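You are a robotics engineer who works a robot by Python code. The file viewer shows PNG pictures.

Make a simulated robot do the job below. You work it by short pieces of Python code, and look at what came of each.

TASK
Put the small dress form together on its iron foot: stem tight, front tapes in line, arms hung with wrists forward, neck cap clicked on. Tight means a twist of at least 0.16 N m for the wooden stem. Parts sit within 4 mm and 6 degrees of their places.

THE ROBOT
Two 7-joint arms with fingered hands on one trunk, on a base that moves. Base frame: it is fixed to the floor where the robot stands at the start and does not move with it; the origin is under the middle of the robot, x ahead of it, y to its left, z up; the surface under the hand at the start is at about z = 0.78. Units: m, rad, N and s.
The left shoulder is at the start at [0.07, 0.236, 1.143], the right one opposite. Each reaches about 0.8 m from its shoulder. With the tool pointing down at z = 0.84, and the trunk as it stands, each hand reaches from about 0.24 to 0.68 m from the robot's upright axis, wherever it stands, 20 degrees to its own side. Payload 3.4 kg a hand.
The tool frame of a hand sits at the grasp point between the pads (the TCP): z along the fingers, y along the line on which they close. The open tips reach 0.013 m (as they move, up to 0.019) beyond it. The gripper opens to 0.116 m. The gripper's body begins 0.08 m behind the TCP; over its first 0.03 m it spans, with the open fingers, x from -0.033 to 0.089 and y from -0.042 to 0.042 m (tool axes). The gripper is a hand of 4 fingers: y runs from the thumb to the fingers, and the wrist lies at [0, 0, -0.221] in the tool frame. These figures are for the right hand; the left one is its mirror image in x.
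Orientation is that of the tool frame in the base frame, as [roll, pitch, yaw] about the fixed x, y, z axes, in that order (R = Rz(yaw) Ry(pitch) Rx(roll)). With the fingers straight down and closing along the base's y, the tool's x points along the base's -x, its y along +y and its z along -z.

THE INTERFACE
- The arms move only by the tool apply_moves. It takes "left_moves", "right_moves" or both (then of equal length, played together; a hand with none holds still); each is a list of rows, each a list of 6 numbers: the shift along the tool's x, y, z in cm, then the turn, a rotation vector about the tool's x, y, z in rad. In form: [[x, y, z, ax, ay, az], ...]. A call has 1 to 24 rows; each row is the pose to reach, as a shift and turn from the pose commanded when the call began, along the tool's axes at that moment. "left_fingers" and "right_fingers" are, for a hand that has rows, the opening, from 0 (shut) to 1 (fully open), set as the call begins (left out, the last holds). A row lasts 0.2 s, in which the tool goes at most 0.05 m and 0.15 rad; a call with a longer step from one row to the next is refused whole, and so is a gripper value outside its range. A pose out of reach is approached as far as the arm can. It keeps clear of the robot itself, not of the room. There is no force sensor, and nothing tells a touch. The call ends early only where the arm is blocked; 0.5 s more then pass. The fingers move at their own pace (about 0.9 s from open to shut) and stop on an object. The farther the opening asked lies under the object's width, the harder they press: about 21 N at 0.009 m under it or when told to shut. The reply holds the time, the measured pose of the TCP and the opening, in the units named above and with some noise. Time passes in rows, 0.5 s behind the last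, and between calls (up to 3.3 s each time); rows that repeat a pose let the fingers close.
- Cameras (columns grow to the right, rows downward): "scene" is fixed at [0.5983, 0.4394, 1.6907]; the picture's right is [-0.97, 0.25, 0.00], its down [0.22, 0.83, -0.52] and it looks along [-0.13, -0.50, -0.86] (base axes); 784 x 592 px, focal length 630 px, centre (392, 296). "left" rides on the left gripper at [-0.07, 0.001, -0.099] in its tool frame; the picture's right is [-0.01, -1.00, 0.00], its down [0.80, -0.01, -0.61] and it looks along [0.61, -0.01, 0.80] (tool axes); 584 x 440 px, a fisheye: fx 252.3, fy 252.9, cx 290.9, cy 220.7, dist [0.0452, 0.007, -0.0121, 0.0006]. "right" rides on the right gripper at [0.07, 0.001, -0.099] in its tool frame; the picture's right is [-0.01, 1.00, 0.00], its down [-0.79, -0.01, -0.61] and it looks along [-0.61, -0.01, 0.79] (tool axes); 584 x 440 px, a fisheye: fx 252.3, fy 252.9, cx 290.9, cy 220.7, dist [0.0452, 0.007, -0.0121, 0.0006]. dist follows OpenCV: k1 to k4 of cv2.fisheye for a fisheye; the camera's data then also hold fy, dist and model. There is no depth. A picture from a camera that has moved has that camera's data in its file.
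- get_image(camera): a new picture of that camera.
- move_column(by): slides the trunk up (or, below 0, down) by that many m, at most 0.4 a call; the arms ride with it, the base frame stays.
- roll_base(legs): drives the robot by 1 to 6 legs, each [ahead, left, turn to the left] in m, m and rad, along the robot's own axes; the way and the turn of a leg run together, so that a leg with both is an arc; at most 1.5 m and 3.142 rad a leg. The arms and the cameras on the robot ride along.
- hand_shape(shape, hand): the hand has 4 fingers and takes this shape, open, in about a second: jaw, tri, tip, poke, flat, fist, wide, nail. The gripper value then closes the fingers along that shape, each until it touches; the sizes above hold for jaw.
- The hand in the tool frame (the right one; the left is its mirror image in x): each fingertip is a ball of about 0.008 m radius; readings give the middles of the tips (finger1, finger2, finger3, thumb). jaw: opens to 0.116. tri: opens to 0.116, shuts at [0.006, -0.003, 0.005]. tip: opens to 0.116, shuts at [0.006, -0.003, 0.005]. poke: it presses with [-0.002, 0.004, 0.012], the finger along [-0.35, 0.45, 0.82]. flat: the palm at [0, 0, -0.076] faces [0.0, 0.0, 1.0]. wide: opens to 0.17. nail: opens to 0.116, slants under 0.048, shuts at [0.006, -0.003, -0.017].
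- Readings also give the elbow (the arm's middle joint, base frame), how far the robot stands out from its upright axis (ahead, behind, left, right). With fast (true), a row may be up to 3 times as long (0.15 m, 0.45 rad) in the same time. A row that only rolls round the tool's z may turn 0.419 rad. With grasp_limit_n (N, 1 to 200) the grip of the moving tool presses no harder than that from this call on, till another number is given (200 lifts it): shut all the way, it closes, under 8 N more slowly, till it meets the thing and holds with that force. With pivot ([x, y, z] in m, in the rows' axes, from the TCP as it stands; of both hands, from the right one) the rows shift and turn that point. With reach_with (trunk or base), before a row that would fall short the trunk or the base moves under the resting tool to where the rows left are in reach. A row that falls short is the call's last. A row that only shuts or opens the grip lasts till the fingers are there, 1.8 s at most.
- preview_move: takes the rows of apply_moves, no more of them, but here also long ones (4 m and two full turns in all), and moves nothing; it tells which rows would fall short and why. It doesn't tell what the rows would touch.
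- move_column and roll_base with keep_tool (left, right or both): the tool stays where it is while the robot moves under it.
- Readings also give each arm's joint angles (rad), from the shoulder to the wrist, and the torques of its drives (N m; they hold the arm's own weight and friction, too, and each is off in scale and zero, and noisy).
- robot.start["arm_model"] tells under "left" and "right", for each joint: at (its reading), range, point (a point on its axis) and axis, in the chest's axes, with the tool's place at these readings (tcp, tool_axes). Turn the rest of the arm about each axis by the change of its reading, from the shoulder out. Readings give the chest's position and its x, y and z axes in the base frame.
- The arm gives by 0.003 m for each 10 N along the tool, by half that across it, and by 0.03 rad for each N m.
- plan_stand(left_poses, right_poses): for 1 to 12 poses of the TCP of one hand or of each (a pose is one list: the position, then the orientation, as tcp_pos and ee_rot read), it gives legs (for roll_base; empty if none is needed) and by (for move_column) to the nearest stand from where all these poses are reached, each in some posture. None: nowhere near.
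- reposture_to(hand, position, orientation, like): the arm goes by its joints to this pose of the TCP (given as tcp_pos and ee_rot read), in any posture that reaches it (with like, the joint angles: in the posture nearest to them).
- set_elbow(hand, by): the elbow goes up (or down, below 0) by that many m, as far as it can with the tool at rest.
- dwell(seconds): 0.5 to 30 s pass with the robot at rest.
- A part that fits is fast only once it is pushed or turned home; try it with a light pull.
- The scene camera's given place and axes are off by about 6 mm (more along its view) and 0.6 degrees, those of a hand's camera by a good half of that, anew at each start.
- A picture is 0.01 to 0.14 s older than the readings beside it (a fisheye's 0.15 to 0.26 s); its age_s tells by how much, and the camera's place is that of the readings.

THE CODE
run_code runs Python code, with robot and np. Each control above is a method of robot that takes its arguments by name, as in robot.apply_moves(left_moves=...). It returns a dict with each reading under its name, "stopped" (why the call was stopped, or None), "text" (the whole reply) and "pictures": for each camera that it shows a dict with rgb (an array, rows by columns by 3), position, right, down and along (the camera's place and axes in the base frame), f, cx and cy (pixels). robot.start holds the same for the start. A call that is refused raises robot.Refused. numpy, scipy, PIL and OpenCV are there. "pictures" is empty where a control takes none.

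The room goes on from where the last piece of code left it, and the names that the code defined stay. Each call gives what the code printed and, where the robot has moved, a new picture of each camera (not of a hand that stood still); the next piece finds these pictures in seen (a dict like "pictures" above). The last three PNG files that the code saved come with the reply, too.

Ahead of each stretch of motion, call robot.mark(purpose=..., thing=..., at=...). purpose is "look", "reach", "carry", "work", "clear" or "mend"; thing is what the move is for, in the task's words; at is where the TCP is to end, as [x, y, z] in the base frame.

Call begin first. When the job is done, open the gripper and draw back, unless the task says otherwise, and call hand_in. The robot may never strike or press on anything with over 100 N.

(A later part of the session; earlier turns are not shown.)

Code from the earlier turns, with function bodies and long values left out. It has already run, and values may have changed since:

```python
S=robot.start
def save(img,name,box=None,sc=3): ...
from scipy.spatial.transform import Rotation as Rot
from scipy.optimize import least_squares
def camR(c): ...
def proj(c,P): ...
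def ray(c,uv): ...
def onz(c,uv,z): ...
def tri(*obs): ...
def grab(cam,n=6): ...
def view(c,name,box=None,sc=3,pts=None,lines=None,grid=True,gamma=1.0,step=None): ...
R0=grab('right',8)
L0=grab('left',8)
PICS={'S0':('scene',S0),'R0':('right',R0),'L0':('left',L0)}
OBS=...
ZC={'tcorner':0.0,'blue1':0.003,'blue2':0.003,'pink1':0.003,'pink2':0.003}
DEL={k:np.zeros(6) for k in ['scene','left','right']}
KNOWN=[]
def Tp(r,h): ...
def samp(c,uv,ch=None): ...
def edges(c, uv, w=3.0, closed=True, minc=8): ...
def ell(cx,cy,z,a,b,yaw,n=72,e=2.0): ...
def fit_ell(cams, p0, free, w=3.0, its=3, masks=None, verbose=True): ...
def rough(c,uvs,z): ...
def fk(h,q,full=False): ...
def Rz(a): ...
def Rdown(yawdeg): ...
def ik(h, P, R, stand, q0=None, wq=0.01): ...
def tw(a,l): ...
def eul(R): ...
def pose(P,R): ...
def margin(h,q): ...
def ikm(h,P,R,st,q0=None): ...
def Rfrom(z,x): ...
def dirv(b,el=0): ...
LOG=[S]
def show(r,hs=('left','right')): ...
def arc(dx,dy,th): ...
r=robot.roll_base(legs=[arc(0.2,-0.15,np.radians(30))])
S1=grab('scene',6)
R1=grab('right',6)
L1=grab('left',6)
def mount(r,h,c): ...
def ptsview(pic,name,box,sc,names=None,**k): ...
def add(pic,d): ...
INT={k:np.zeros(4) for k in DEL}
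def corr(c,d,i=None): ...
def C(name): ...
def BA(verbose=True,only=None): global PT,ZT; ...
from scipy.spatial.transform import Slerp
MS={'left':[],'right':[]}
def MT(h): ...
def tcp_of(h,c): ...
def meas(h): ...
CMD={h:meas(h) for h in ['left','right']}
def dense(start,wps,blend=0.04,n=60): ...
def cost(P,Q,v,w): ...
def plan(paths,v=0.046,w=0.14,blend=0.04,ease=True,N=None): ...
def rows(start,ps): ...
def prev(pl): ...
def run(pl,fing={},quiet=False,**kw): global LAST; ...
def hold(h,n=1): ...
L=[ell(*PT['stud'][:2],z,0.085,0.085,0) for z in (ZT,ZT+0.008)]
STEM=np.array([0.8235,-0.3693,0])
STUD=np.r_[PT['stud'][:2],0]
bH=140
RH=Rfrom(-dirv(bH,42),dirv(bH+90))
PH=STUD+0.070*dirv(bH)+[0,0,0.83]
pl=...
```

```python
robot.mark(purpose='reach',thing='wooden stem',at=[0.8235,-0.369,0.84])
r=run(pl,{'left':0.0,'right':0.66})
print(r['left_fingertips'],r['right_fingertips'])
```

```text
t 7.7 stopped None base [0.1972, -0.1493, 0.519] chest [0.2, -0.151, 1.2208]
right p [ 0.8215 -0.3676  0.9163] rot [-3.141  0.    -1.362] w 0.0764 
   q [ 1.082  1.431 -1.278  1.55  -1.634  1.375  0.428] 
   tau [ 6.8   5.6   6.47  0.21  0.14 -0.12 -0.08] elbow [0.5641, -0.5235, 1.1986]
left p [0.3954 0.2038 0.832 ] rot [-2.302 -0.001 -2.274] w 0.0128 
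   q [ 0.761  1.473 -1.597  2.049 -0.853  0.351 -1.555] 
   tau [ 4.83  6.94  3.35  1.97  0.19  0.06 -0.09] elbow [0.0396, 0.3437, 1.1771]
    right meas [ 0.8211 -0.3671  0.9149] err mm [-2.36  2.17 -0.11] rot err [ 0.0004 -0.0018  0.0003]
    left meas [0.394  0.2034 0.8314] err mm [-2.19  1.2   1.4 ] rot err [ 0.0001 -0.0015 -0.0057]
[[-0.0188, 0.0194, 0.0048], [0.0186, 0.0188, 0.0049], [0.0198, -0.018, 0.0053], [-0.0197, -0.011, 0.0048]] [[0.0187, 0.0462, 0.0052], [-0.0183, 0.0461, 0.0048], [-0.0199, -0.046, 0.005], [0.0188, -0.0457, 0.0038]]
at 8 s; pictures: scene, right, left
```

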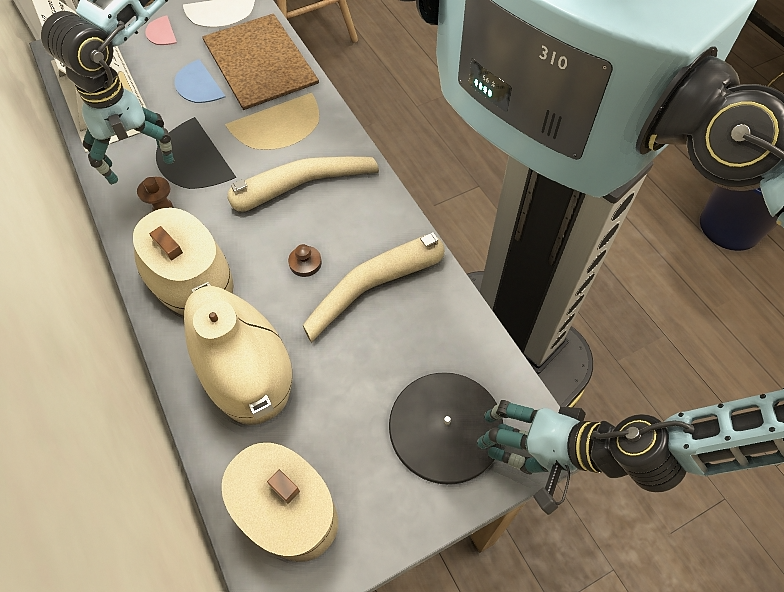

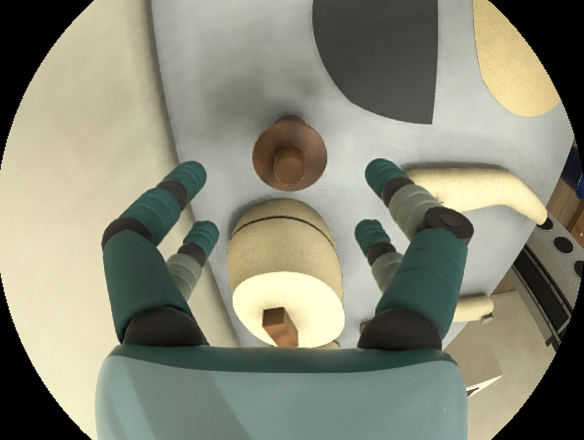

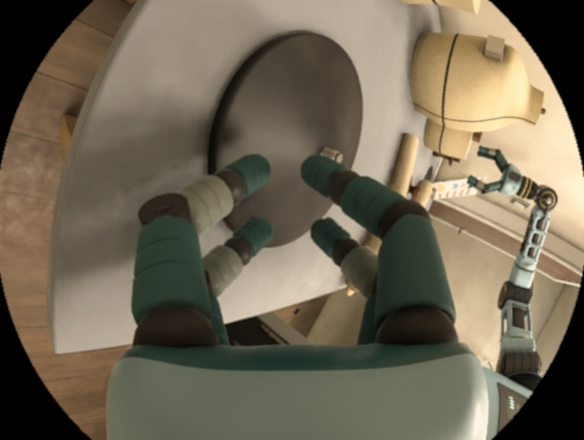

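```python
S2=grab('scene',5);R2=grab('right',5);L2=grab('left',5)
PICS.update({'S2':('scene',S2),'R2':('right',R2),'L2':('left',L2)})
print(seen['right']['position'],R2['position'],seen['left']['position'],L2['position'])
def toolcam(pic):
    h,c0=PICS[pic]; p,R=tcp_of(h,c0); c=dict(C(pic)); c['position']=R.T@(c['position']-p)
    for k in ['right','down','along']: c[k]=R.T@c[k]
    return c
def onx(c,uv,x):
    o,d=ray(c,uv); return o+d*(x-o[0])/d[0]
print('R knuckle',onx(toolcam('R2'),(447,222),0.03),'tip',onx(toolcam('R2'),(379,173),0.019),onx(toolcam('R2'),(192,175),0.019))
print('L knuckle',onx(toolcam('L2'),(165,208),-0.03),'tip',onx(toolcam('L2'),(254,170),-0.019))
ptsview('R2','a.png',(215,100,365,350),5)
ptsview('L2','b.png',(120,10,440,290),4)
ptsview('S2','c.png',(380,220,600,520),4)
```

```text
[ 0.8351 -0.4362  1.0142] [ 0.8351 -0.4362  1.0142] [0.3822 0.3051 0.8966] [0.3822 0.3051 0.8966]
R knuckle [ 0.03    0.0469 -0.0486] tip [0.019  0.0425 0.0034] [ 0.019  -0.0468  0.0038]
L knuckle [-0.03    0.0434 -0.0381] tip [-0.019  0.02   0.011]
R2 hA [280.4 316.1]
R2 hB [259.  319.6]
R2 hC [277.8 343.3]
R2 hD [296.  341.3]
R2 hDb [296.3 326.9]
R2 stemtop [287.8 160.9]
L2 stud [335.5 158.5]
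L2 hookB [432.8 193.6]
L2 hookA [373.9 284.9]
L2 cork1 [416.9 231. ]
L2 cork2 [412.9 225.5]
L2 cork3 [400.1 265. ]
L2 blue1 [414.2 221.2]
L2 blue2 [417.7 223. ]
L2 pink1 [420.9 219.7]
L2 pink2 [421.1 224.1]
L2 capknob [415.  191.7]
S2 stud [446.8 418.4]
S2 hookA [428.3 238. ]
S2 tcorner [595.  456.8]
at 8 s; pictures: a.png, b.png, c.png
```

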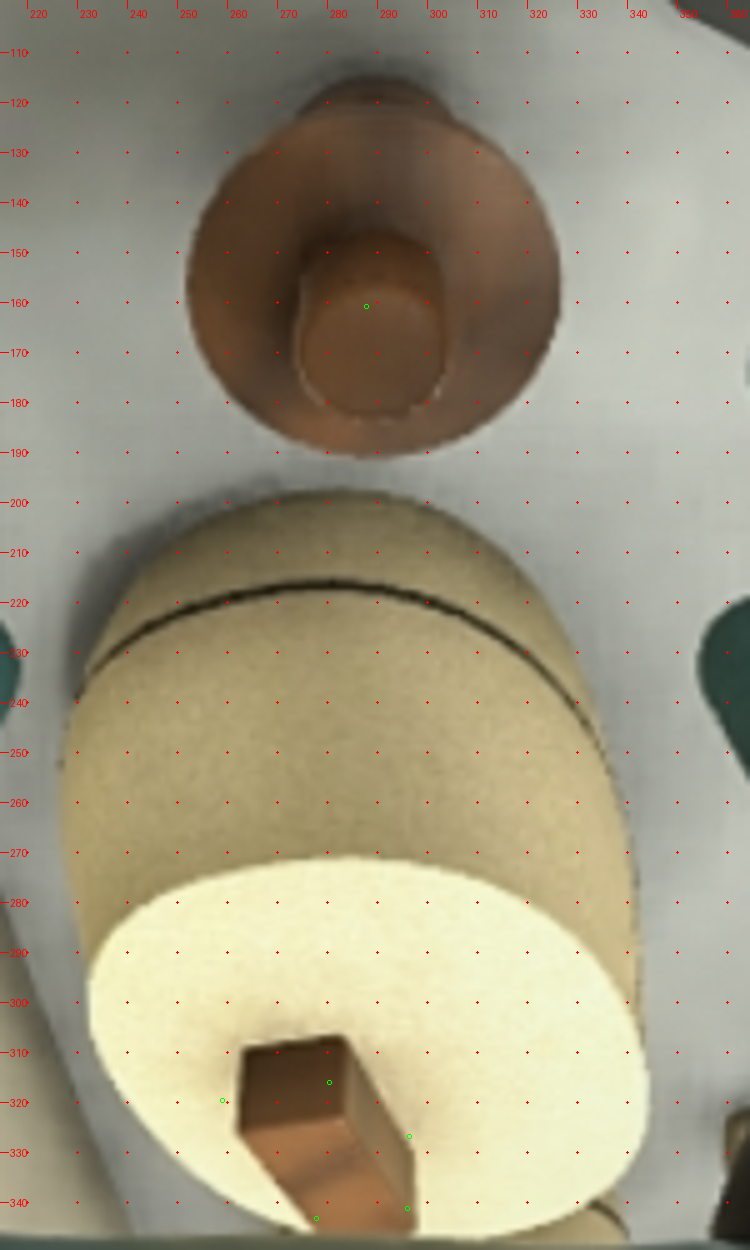

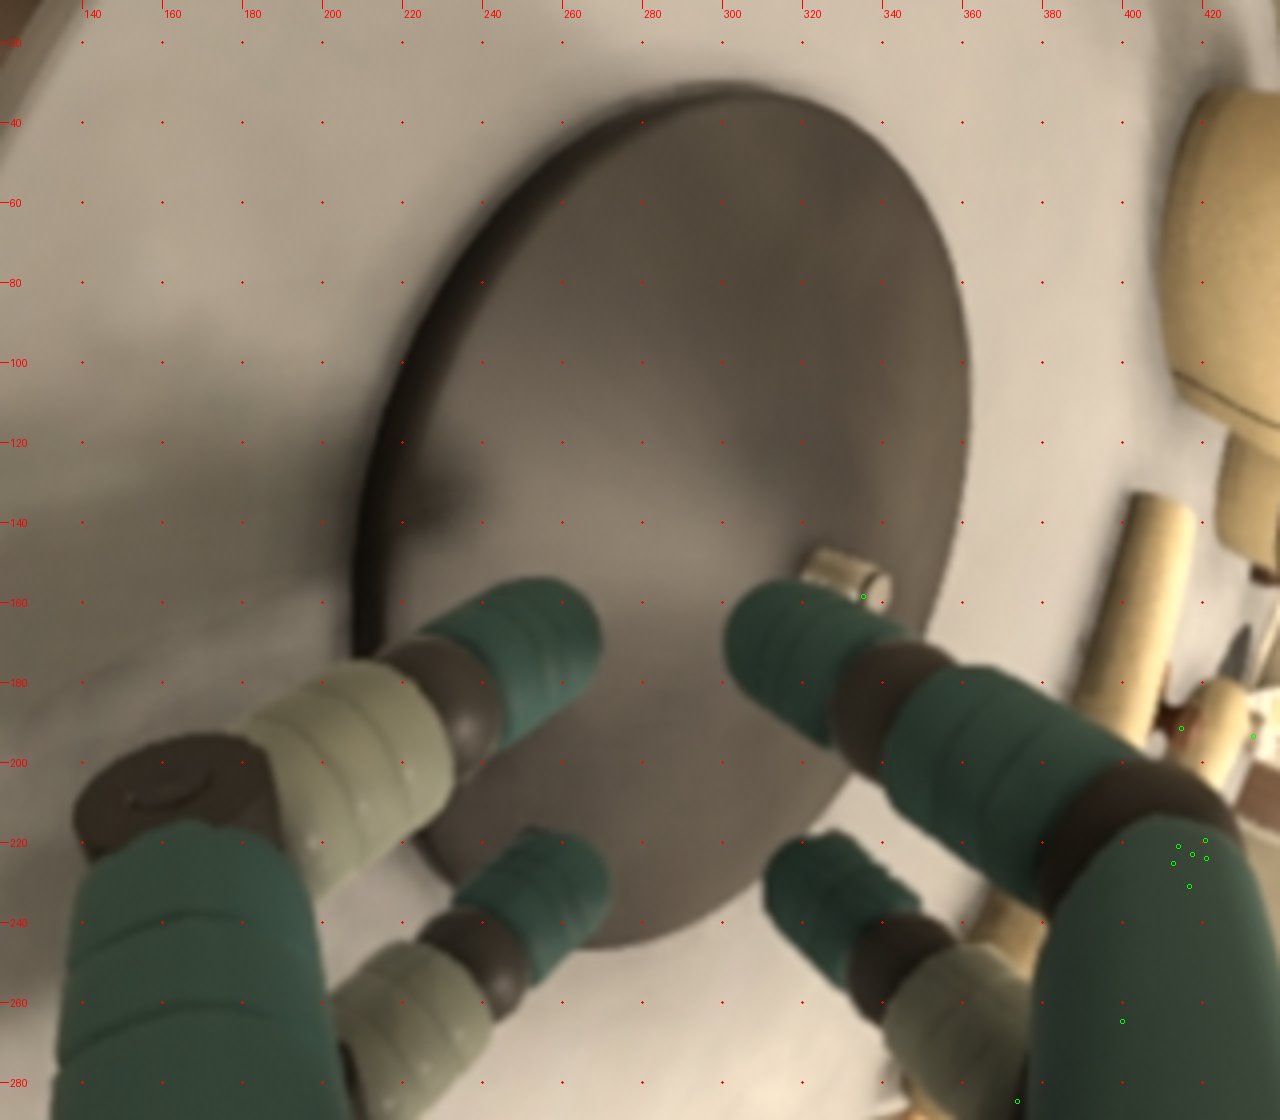

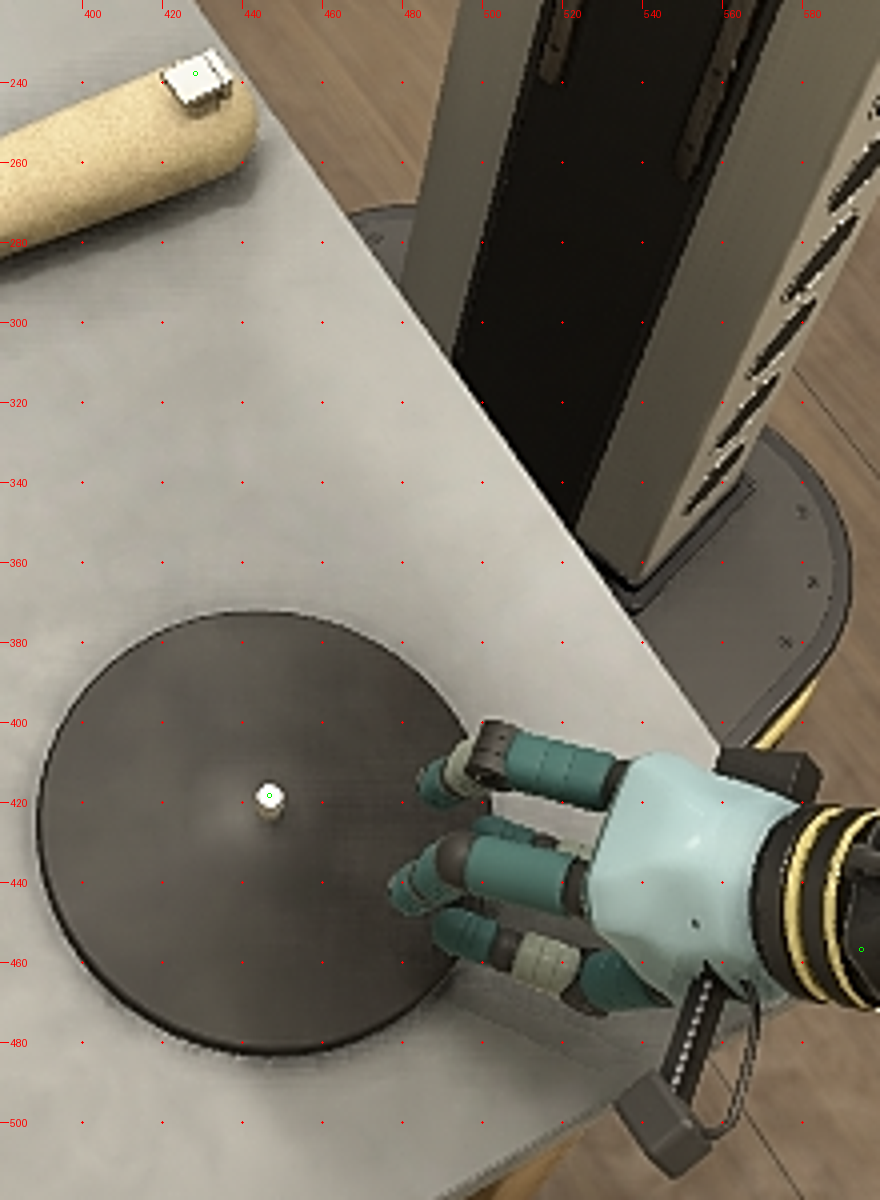

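```python
print(R2['age_s'],L2['age_s'])
r=robot.dwell(seconds=0.5); LOG.append(r); show(r); print(r['left_fingertips'])
R2b=grab('right',4);L2b=grab('left',4)
print(R2b['position'],L2b['position'],R2b['age_s'])
print(np.abs(R2b['rgb']-R2['rgb']).mean(),np.abs(L2b['rgb']-L2['rgb']).mean())
for h in CMD:
    p,R=meas(h); print(h,(p-CMD[h][0])*1000)
view(R2b,'a.png',(215,100,365,350),5)
```

```text
0.225 0.175
t 8.4 stopped None base [0.1972, -0.1493, 0.519] chest [0.2, -0.151, 1.2208]
left p [0.3955 0.2038 0.832 ] rot [-2.302 -0.001 -2.274] w 0.0 
   q [ 0.761  1.473 -1.597  2.049 -0.852  0.351 -1.557] 
   tau [ 5.22  6.42  3.06  1.51  0.08  0.01 -0.15] elbow [0.0396, 0.3437, 1.1771]
right p [ 0.8215 -0.3681  0.9165] rot [-3.141  0.    -1.362] w 0.0764 
   q [ 1.082  1.433 -1.278  1.55  -1.634  1.375  0.428] 
   tau [ 6.95  4.97  6.31  0.52  0.04 -0.21 -0.06] elbow [0.5613, -0.5229, 1.1991]
[[-0.0187, 0.0089, 0.006], [0.0193, 0.0077, 0.0057], [0.0195, -0.0058, 0.0045], [-0.0191, -0.0052, 0.005]]
[ 0.8351 -0.4362  1.0143] [0.3823 0.305  0.8966] 0.227
2.7762736093814864 8.568991412411789
left [-2.0865  1.0908  1.4102]
right [-2.3621  2.0793  0.0048]
at 9 s; pictures: scene, left, a.png
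```

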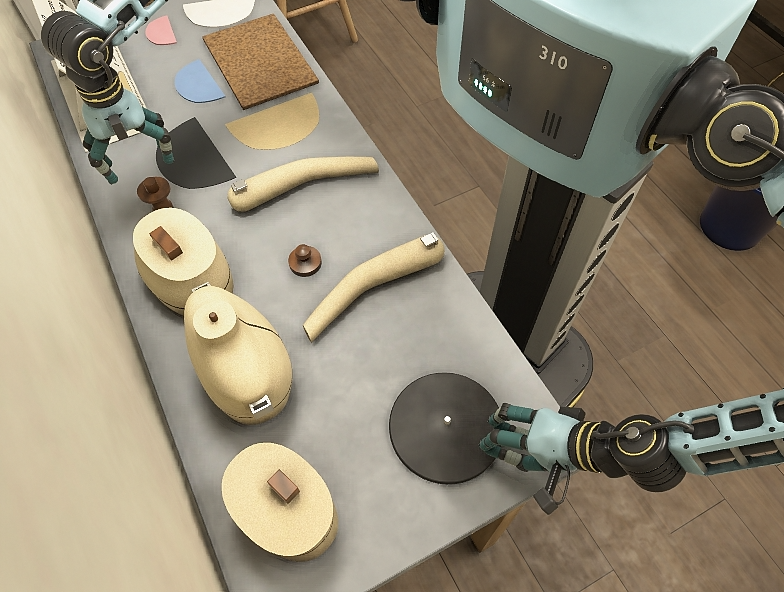

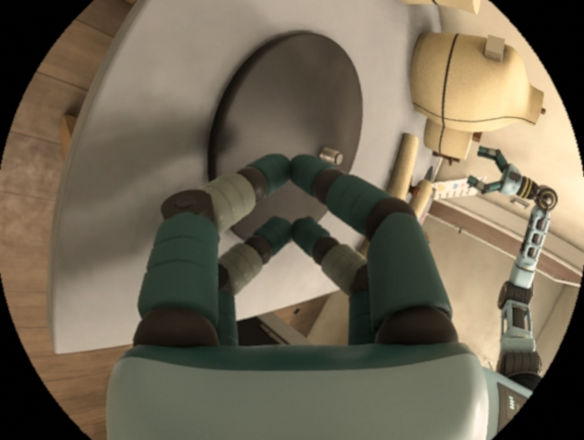

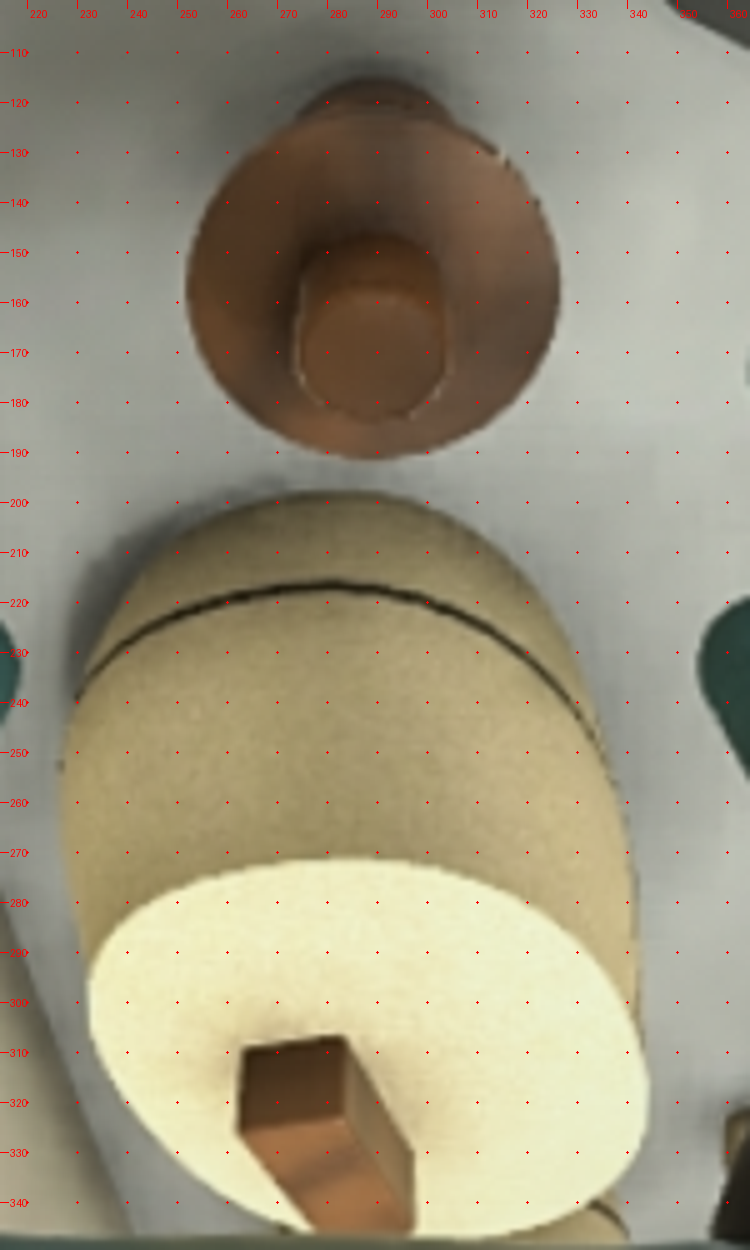

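```python
PICS['R2']=('right',R2b);PICS['L2']=('left',L2b)
add('R2',{'stemtop':(289,170.2),'hA':(283.5,322.7),'hB':(262,325.7)})
add('S2',{'hookA':(428.7,239)})
view(L2b,'a.png',(300,125,370,190),12)
view(L2b,'b.png',(400,20,560,220),6)
view(R2b,'c.png',(300,0,584,340),3.5)
BA(only=['stemtop','stud','hA'])
```

```text
scene [-0.0018  0.0006  0.0031 -0.0082 -0.0003  0.0157] [ 0.0003  0.0379 -0.1136 -0.    ]
left [-0.0007 -0.0002 -0.0029  0.0007  0.0004  0.0025] [ 0.0004  0.0259 -0.4072  0.0006]
right [ 0.0039 -0.002  -0.003  -0.0047  0.0013  0.0052] [-0.0017 -0.0279 -0.5101 -0.0002]
ZT 0.7788740575005241 0.00284244779229242
stud [0.4484 0.158  0.8126] [0.0007 0.0007 0.0026]
hA [ 0.7977 -0.2338  0.8978] [0.0007 0.0006 0.0024]
stemtop [ 0.8178 -0.3656  0.8614] [0.0007 0.0006 0.0025]
big res [('capknob', 'R0', array([-0.2,  0.8])), ('hookA', 'L0', array([-0.1, -0.7])), ('tcorner', 'L0', array([0.8, 0.2]))]
at 9 s; pictures: a.png, b.png, c.png
```

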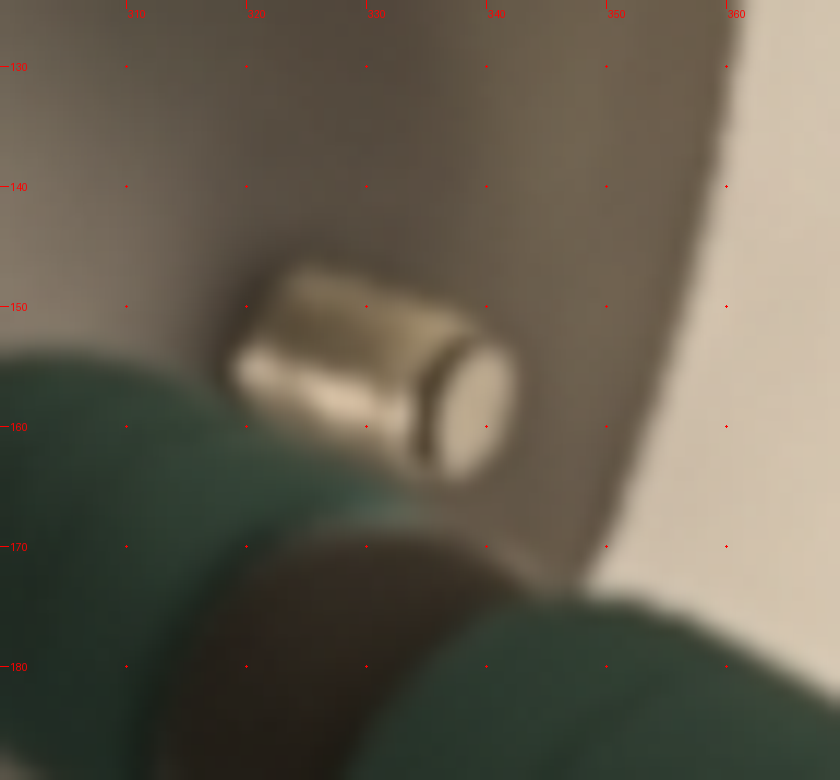

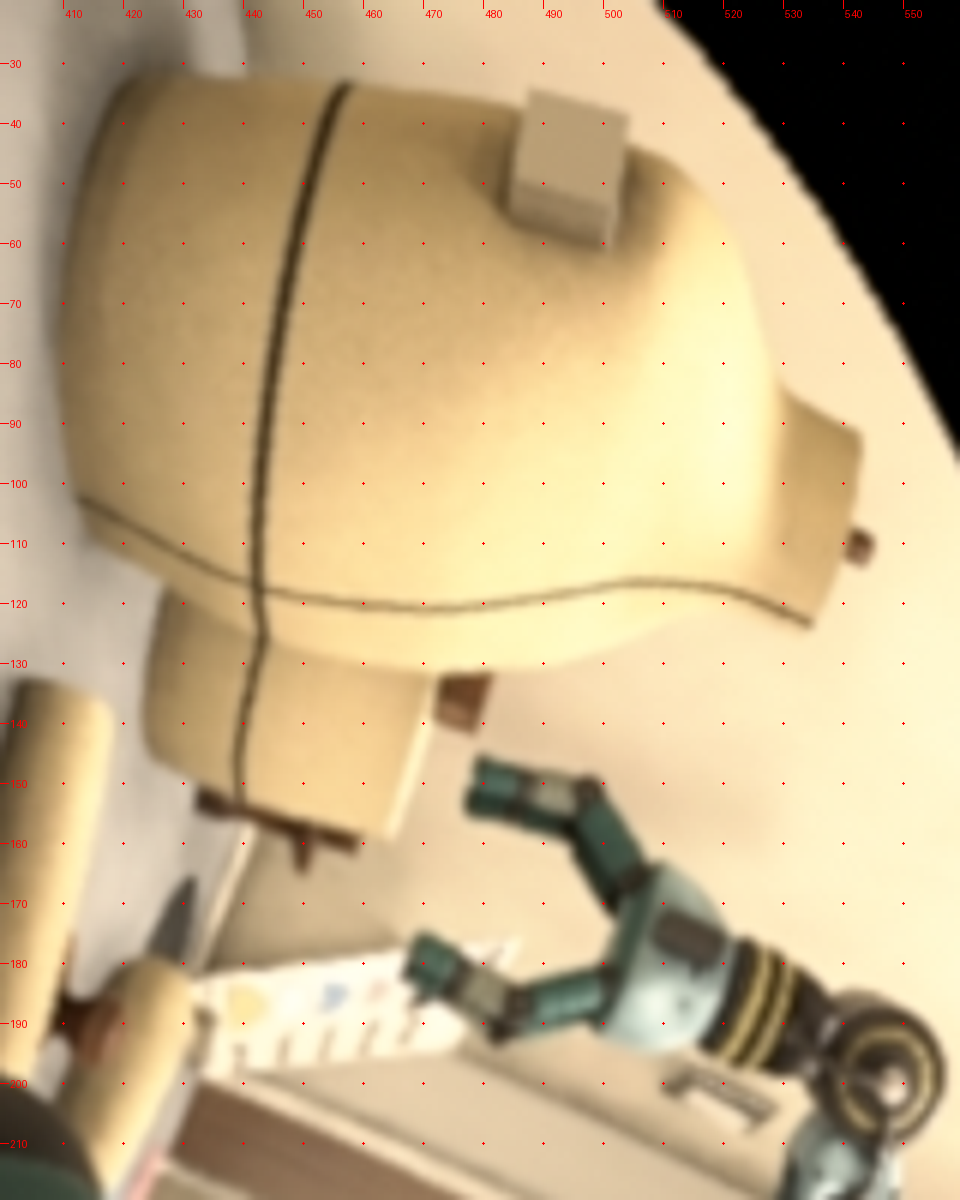

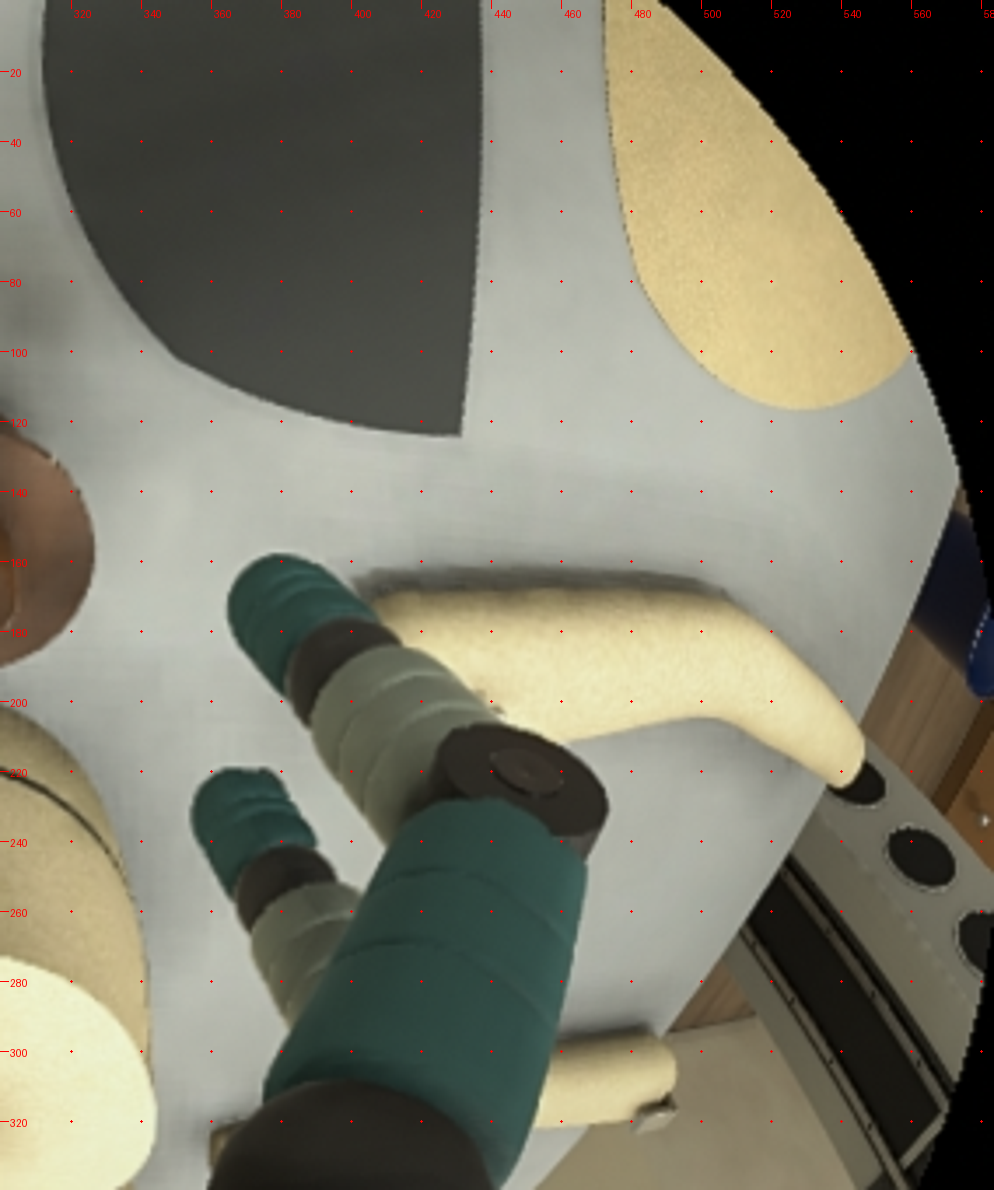

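```python
add('L2',{'stud':(339.2,158.8),'neckpin':(544.7,110.7),'sL3':(504.2,38.3),'sL4':(502.5,54.3),'hA':(478,142)})
add('R2',{'blk1':(431.5,124.4),'hookA':(487,318.5)}); add('S0',{'blk1':(235.8,176.8)}); ZC['blk1']=0.002
BA(only=['stemtop','stud','hA','neckpin','sL3','sL4','blk1'])
col=fit_ell([C('S0'),C('R0'),C('R1'),C('R2')],[*PT['stemtop'][:2],0.842,0.028,0.028,0,2],[0,1,2,3])
def sph(c,P,rad,n=40):
    d=np.array(P)-c['position']; D=np.linalg.norm(d); d/=D; a=np.cross(d,[0.3,0.2,1]);a/=np.linalg.norm(a);b=np.cross(d,a); t=np.linspace(0,2*np.pi,n)
    return proj(c,P+rad*(np.cos(t)[:,None]*a+np.sin(t)[:,None]*b))
tc=toolcam('R2'); Ls=[sph(tc,np.array(t),0.008) for t in r['right_fingertips']]+[proj(C('R2'),ell(*col[:6])),proj(C('R2'),ell(*col[:2],ZT,0.017,0.017,0))]
view(R2b,'a.png',(160,100,420,260),5,lines=Ls)
tc=toolcam('L2'); view(L2b,'b.png',(230,130,360,260),7,lines=[sph(tc,np.array(t),0.008) for t in r['left_fingertips']])
view(R1,'c.png',(85,55,155,115),12,lines=[proj(C('R1'),ell(*col[:6])),proj(C('R1'),ell(*col[:2],ZT,0.017,0.017,0))],gamma=0.6)
```

```text
scene [-0.002   0.001   0.0031 -0.0075 -0.0001  0.0158] [ 0.0001  0.028  -0.1299  0.    ]
left [-0.0007 -0.0005 -0.0028  0.0004  0.0008  0.0032] [-0.      0.0023 -0.4997  0.0013]
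right [ 0.0039 -0.002  -0.0032 -0.0047  0.0015  0.005 ] [-0.0019  0.1937 -0.6209 -0.0002]
ZT 0.7792566799527569 0.0016996148440285815
stud [0.4485 0.1577 0.8125] [0.0006 0.0006 0.001 ]
hA [ 0.7978 -0.234   0.898 ] [0.0005 0.0005 0.0012]
stemtop [ 0.8179 -0.3658  0.8619] [0.0006 0.0005 0.0014]
neckpin [0.7245 0.0009 0.9846] [0.0006 0.0005 0.0011]
sL3 [0.706  0.112  0.9006] [0.0006 0.0006 0.0011]
sL4 [0.6803 0.1049 0.9013] [0.0007 0.0006 0.001 ]
blk1 [ 0.6799 -0.411   0.7811] [0.0009 0.0006 0.0015]
big res [('capknob', 'R0', array([-0.2,  0.8])), ('hookA', 'L0', array([-0.1, -0.7])), ('tcorner', 'L0', array([0.8, 0.2])), ('neckpin', 'L2', array([-1.4,  0.1]))]
fit [ 0.8179 -0.3657  0.8427  0.028   0.028   0.      2.    ] yaw deg 0.0 med res 0.21 [84, 79, 90, 87]
at 9 s; pictures: a.png, b.png, c.png
```

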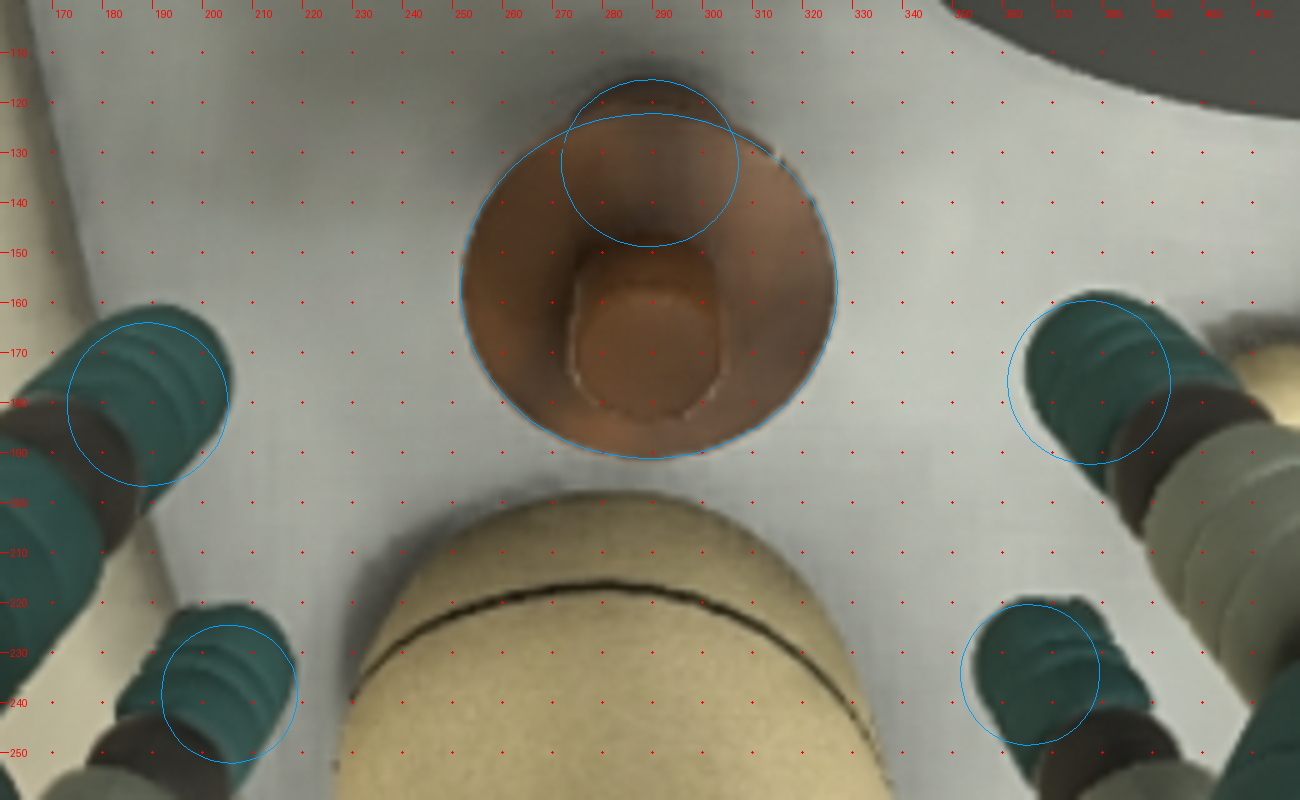

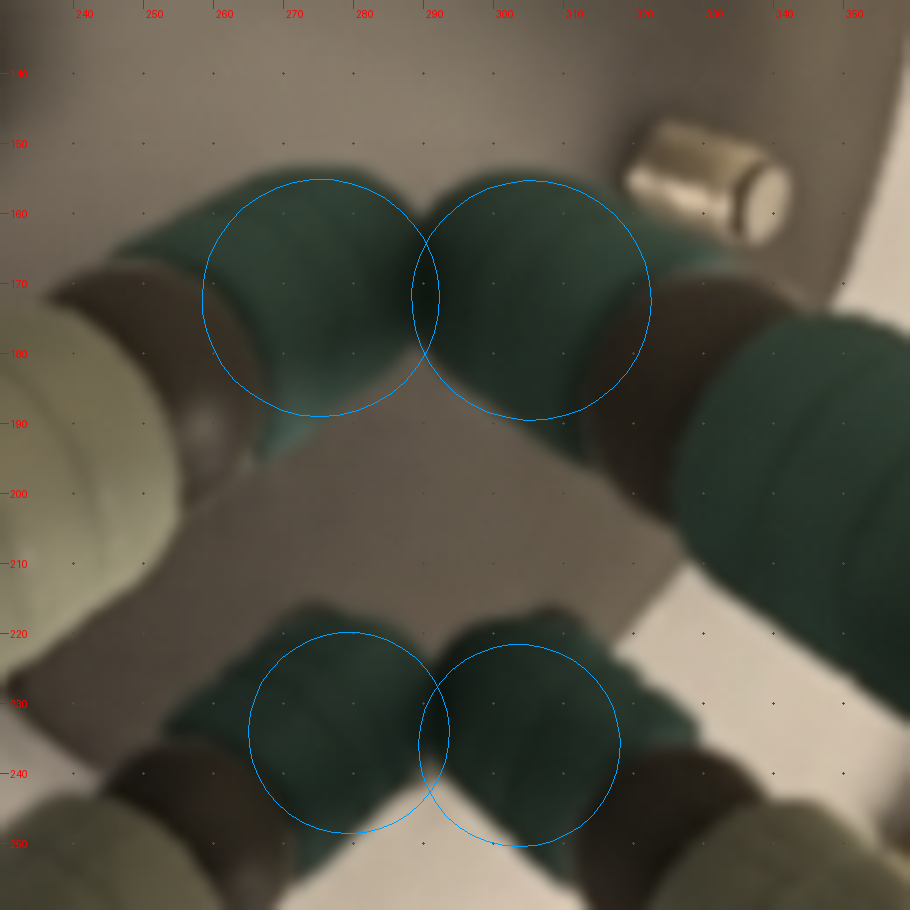

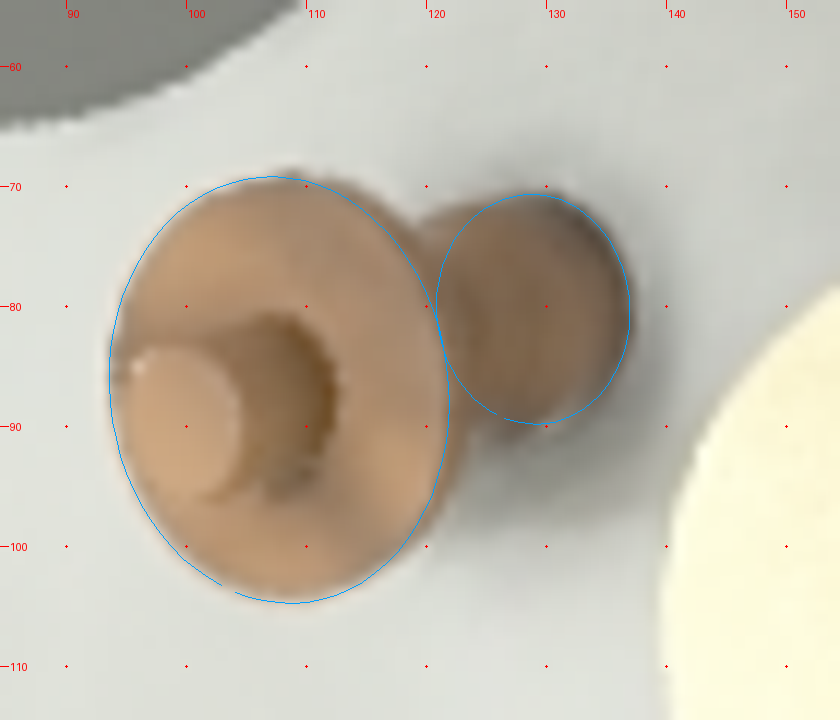

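```python
def sync(h,rot=False):
    p,R=meas(h); CMD[h]=(p,R if rot else CMD[h][1])
sync('left');sync('right')
STEM=np.r_[col[:2],0]; STUD=np.r_[PT['stud'][:2],0]
robot.mark(purpose='reach',thing='wooden stem',at=[0.818,-0.366,0.845])
PH=STUD+0.070*dirv(bH)+[0,0,0.803]
r=run(plan({'right':[(STEM+[0,0,0.88],Rdown(102)),(STEM+[0,0,0.845],Rdown(102))],'left':[(PH,RH)]},v=0.022))
print(r['left_fingertips'])
R3=grab('right',3); PICS['R3']=('right',R3)
view(R3,'a.png',(160,100,420,300),4,lines=[proj(C('R3'),ell(*col[:6]))])
```

```text
t 10.2 stopped None base [0.1972, -0.1493, 0.519] chest [0.2007, -0.1511, 1.2232]
right p [ 0.8183 -0.3678  0.8459] rot [ 3.141  0.    -1.362] w 0.0764 
   q [ 0.965  1.356 -1.34   1.459 -1.658  1.194  0.419] 
   tau [ 7.12  5.77  6.25  0.23  0.01 -0.3  -0.01] elbow [0.5717, -0.5091, 1.1825]
left p [0.3952 0.2007 0.804 ] rot [-2.301  0.005 -2.275] w 0.0 
   q [ 0.747  1.393 -1.648  1.951 -0.714  0.319 -1.733] 
   tau [ 2.92  5.91  1.15 -0.07 -0.21 -0.21  0.  ] elbow [0.0519, 0.3424, 1.165]
    right meas [ 0.8166 -0.3692  0.8442] err mm [-1.32 -3.53 -0.8 ] rot err [ 0.0003 -0.0011 -0.    ]
    left meas [0.3942 0.2034 0.8053] err mm [-0.6   0.64  2.34] rot err [ 0.0032 -0.0061 -0.0048]
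[[-0.0196, 0.0062, 0.0045], [0.0194, 0.0055, 0.0039], [0.019, -0.0042, 0.0048], [-0.0194, -0.0022, 0.0042]]
at 10 s; pictures: scene, right, left, a.png
```

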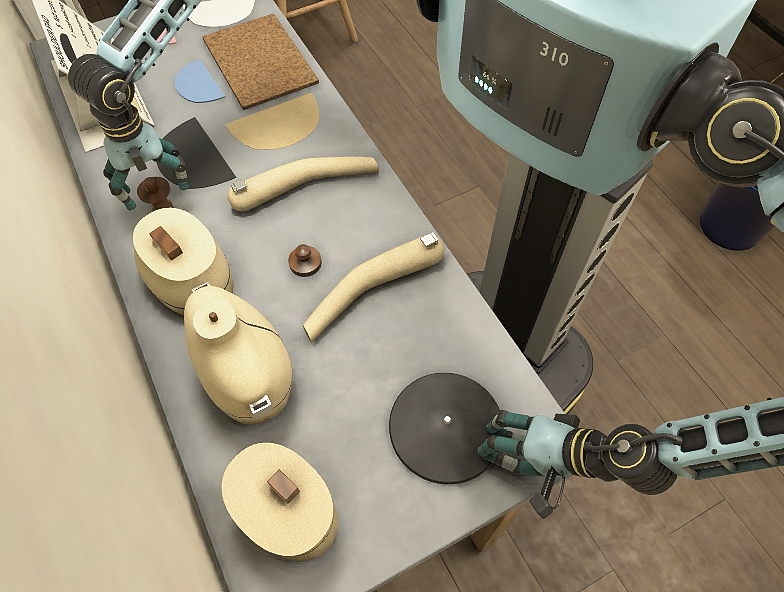

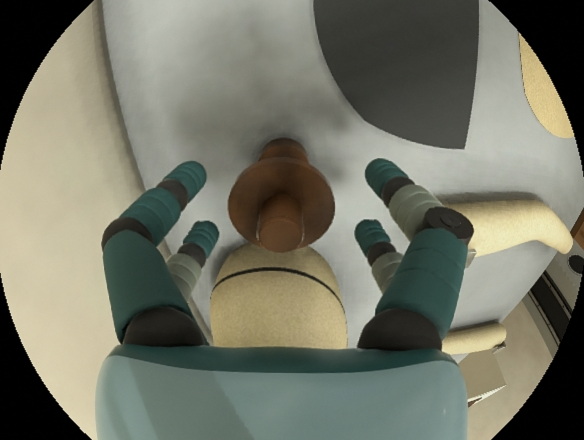

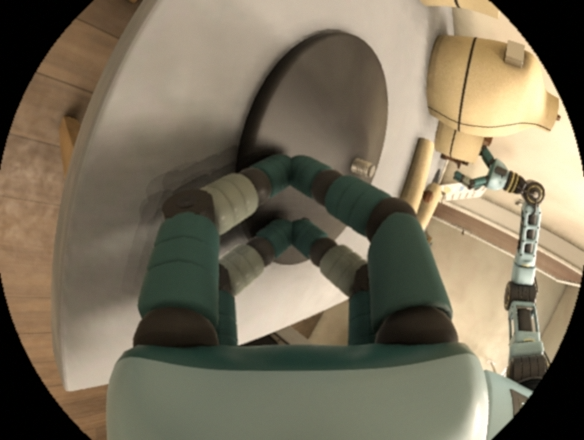

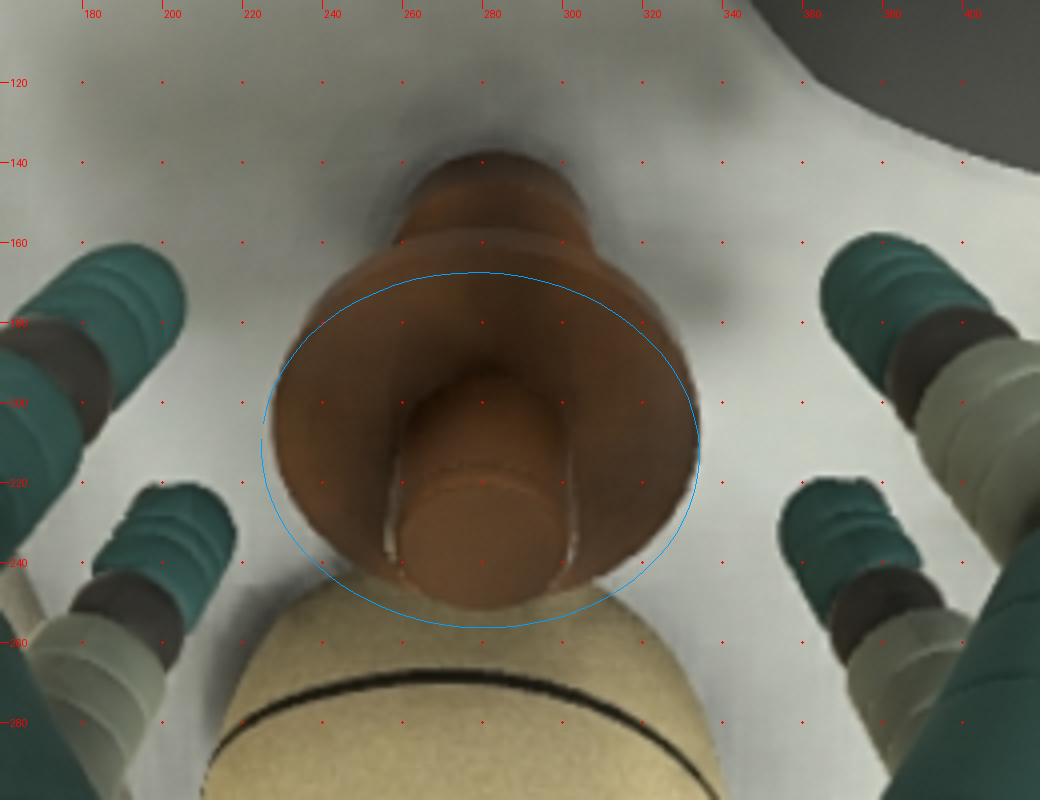

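```python
tc=toolcam('R3')
f1=fit_ell([tc],[0,0,0.004,0.028,0.028,0,2],[0,1,2],w=8,masks=[lambda q:(q[:,1]>200)&(np.abs(q[:,0]-281)>26)])
f2=fit_ell([tc],[f1[0],f1[1],f1[2]+0.004,0.028,0.028,0,2],[2],w=5,masks=[lambda q:(q[:,1]<190)&(np.abs(q[:,0]-281)>26)])
o,d=ray(tc,(280.5,235.5)); print('peg top at z',f1[2]-0.0192,o+d*(f1[2]-0.0192-o[2])/d[2])
view(R3,'a.png',(210,125,350,265),7,lines=[proj(tc,ell(*f1[:6])),proj(tc,ell(*f2[:6])),proj(tc,ell(f1[0],f1[1],f1[2]+0.0635,0.017,0.017,0))],gamma=0.55)
for rr in LOG:
    if 'right_joint angles' in rr:
        p,R=fk('right',rr['right_joint angles']); A=np.array(rr['chest axes']).T
        print(rr['t'],np.array(rr['right_tcp_pos']),A@p+rr['chest position'], tcp_of('right',rr['pictures']['right'])[0] if 'right' in rr['pictures'] else '')
```

```text
fit [-0.0022 -0.0014  0.0056  0.028   0.028   0.      2.    ] yaw deg 0.0 med res 0.07 [36]
fit [-0.0022 -0.0014  0.0117  0.028   0.028   0.      2.    ] yaw deg 0.0 med res 0.16 [21]
peg top at z -0.013605185726749212 [-0.0019 -0.001  -0.0136]
0.0 [ 0.4897 -0.2229  1.0124] [ 0.4878 -0.2221  1.0153] [ 0.4908 -0.2236  1.0117]
1.7 [ 0.4914 -0.2221  1.0934] [ 0.4875 -0.2223  1.0949] 
4.0 [ 0.7368 -0.1004  1.0923] [ 0.7334 -0.1009  1.0949] 
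7.7 [ 0.8215 -0.3676  0.9163] [ 0.8188 -0.3685  0.9166] 
8.4 [ 0.8215 -0.3681  0.9165] [ 0.8189 -0.3695  0.9168] 
10.2 [ 0.8183 -0.3678  0.8459] [ 0.8165 -0.3689  0.846 ]
at 10 s; pictures: a.png
```

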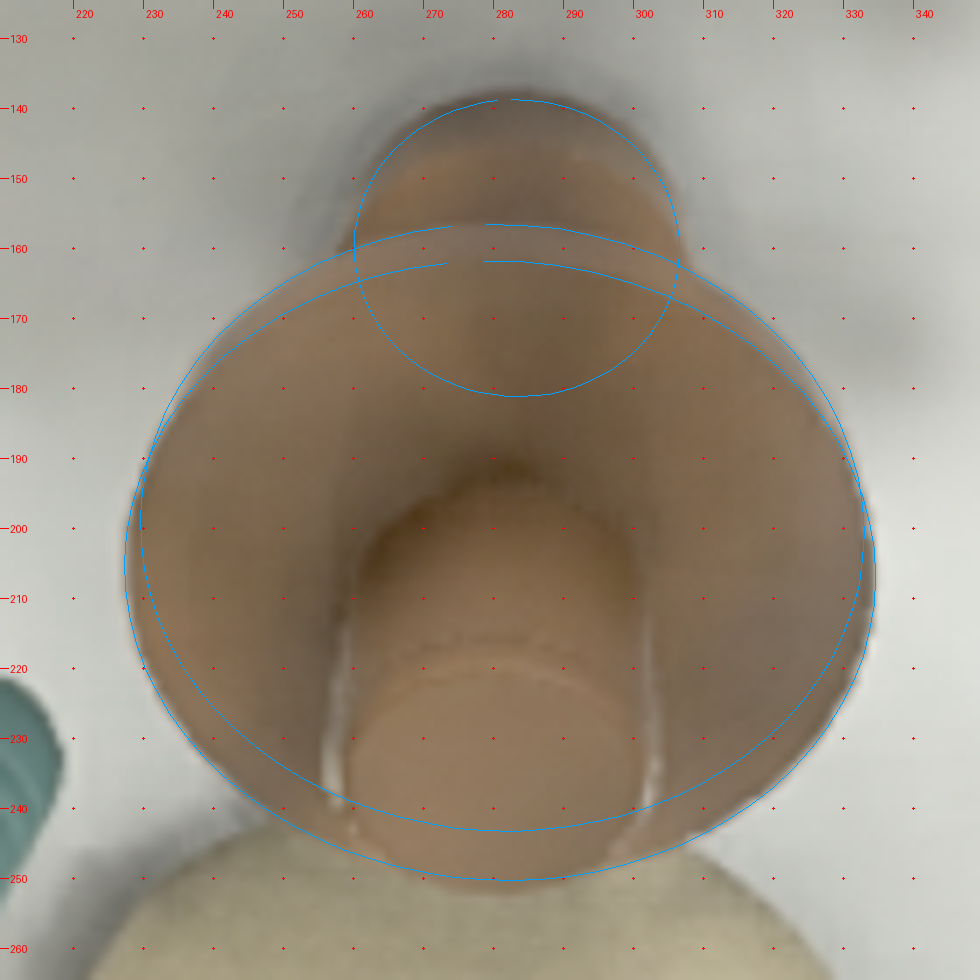

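```python
def tshift(h,d,rv=(0,0,0)):
    P,R=CMD[h]; return (P+R@np.array(d,float),R@Rot.from_rotvec(rv).as_matrix())
tgt=tshift('right',[-0.0025,-0.0016,0.0035])
r=run({'right':[tgt]*7},{'right':0.0},grasp_limit_n=14)
print(r['right_fingertips'])
R4=grab('right',3); PICS['R4']=('right',R4); tc=toolcam('R4')
view(R4,'a.png',(190,120,380,280),6,lines=[sph(tc,np.array(t),0.008) for t in r['right_fingertips']],gamma=0.6)
```

```text
t 12.1 stopped None base [0.1972, -0.1493, 0.519] chest [0.2008, -0.1511, 1.223]
right p [ 0.8185 -0.3653  0.8424] rot [-3.141  0.    -1.362] w 0.0385 
   q [ 0.963  1.34  -1.342  1.445 -1.663  1.192  0.421] 
   tau [ 7.08  5.92  6.39  0.48  0.13 -0.17 -0.06] elbow [0.5752, -0.5064, 1.1794]
    right meas [ 0.819  -0.3652  0.842 ] err mm [ 0.07 -2.28  0.55] rot err [ 0.0026 -0.0016  0.0003]
[[0.0188, 0.0269, 0.004], [-0.0185, 0.0291, 0.004], [-0.019, -0.0269, 0.0046], [0.0182, -0.0255, 0.0044]]
at 12 s; pictures: scene, right, a.png
```

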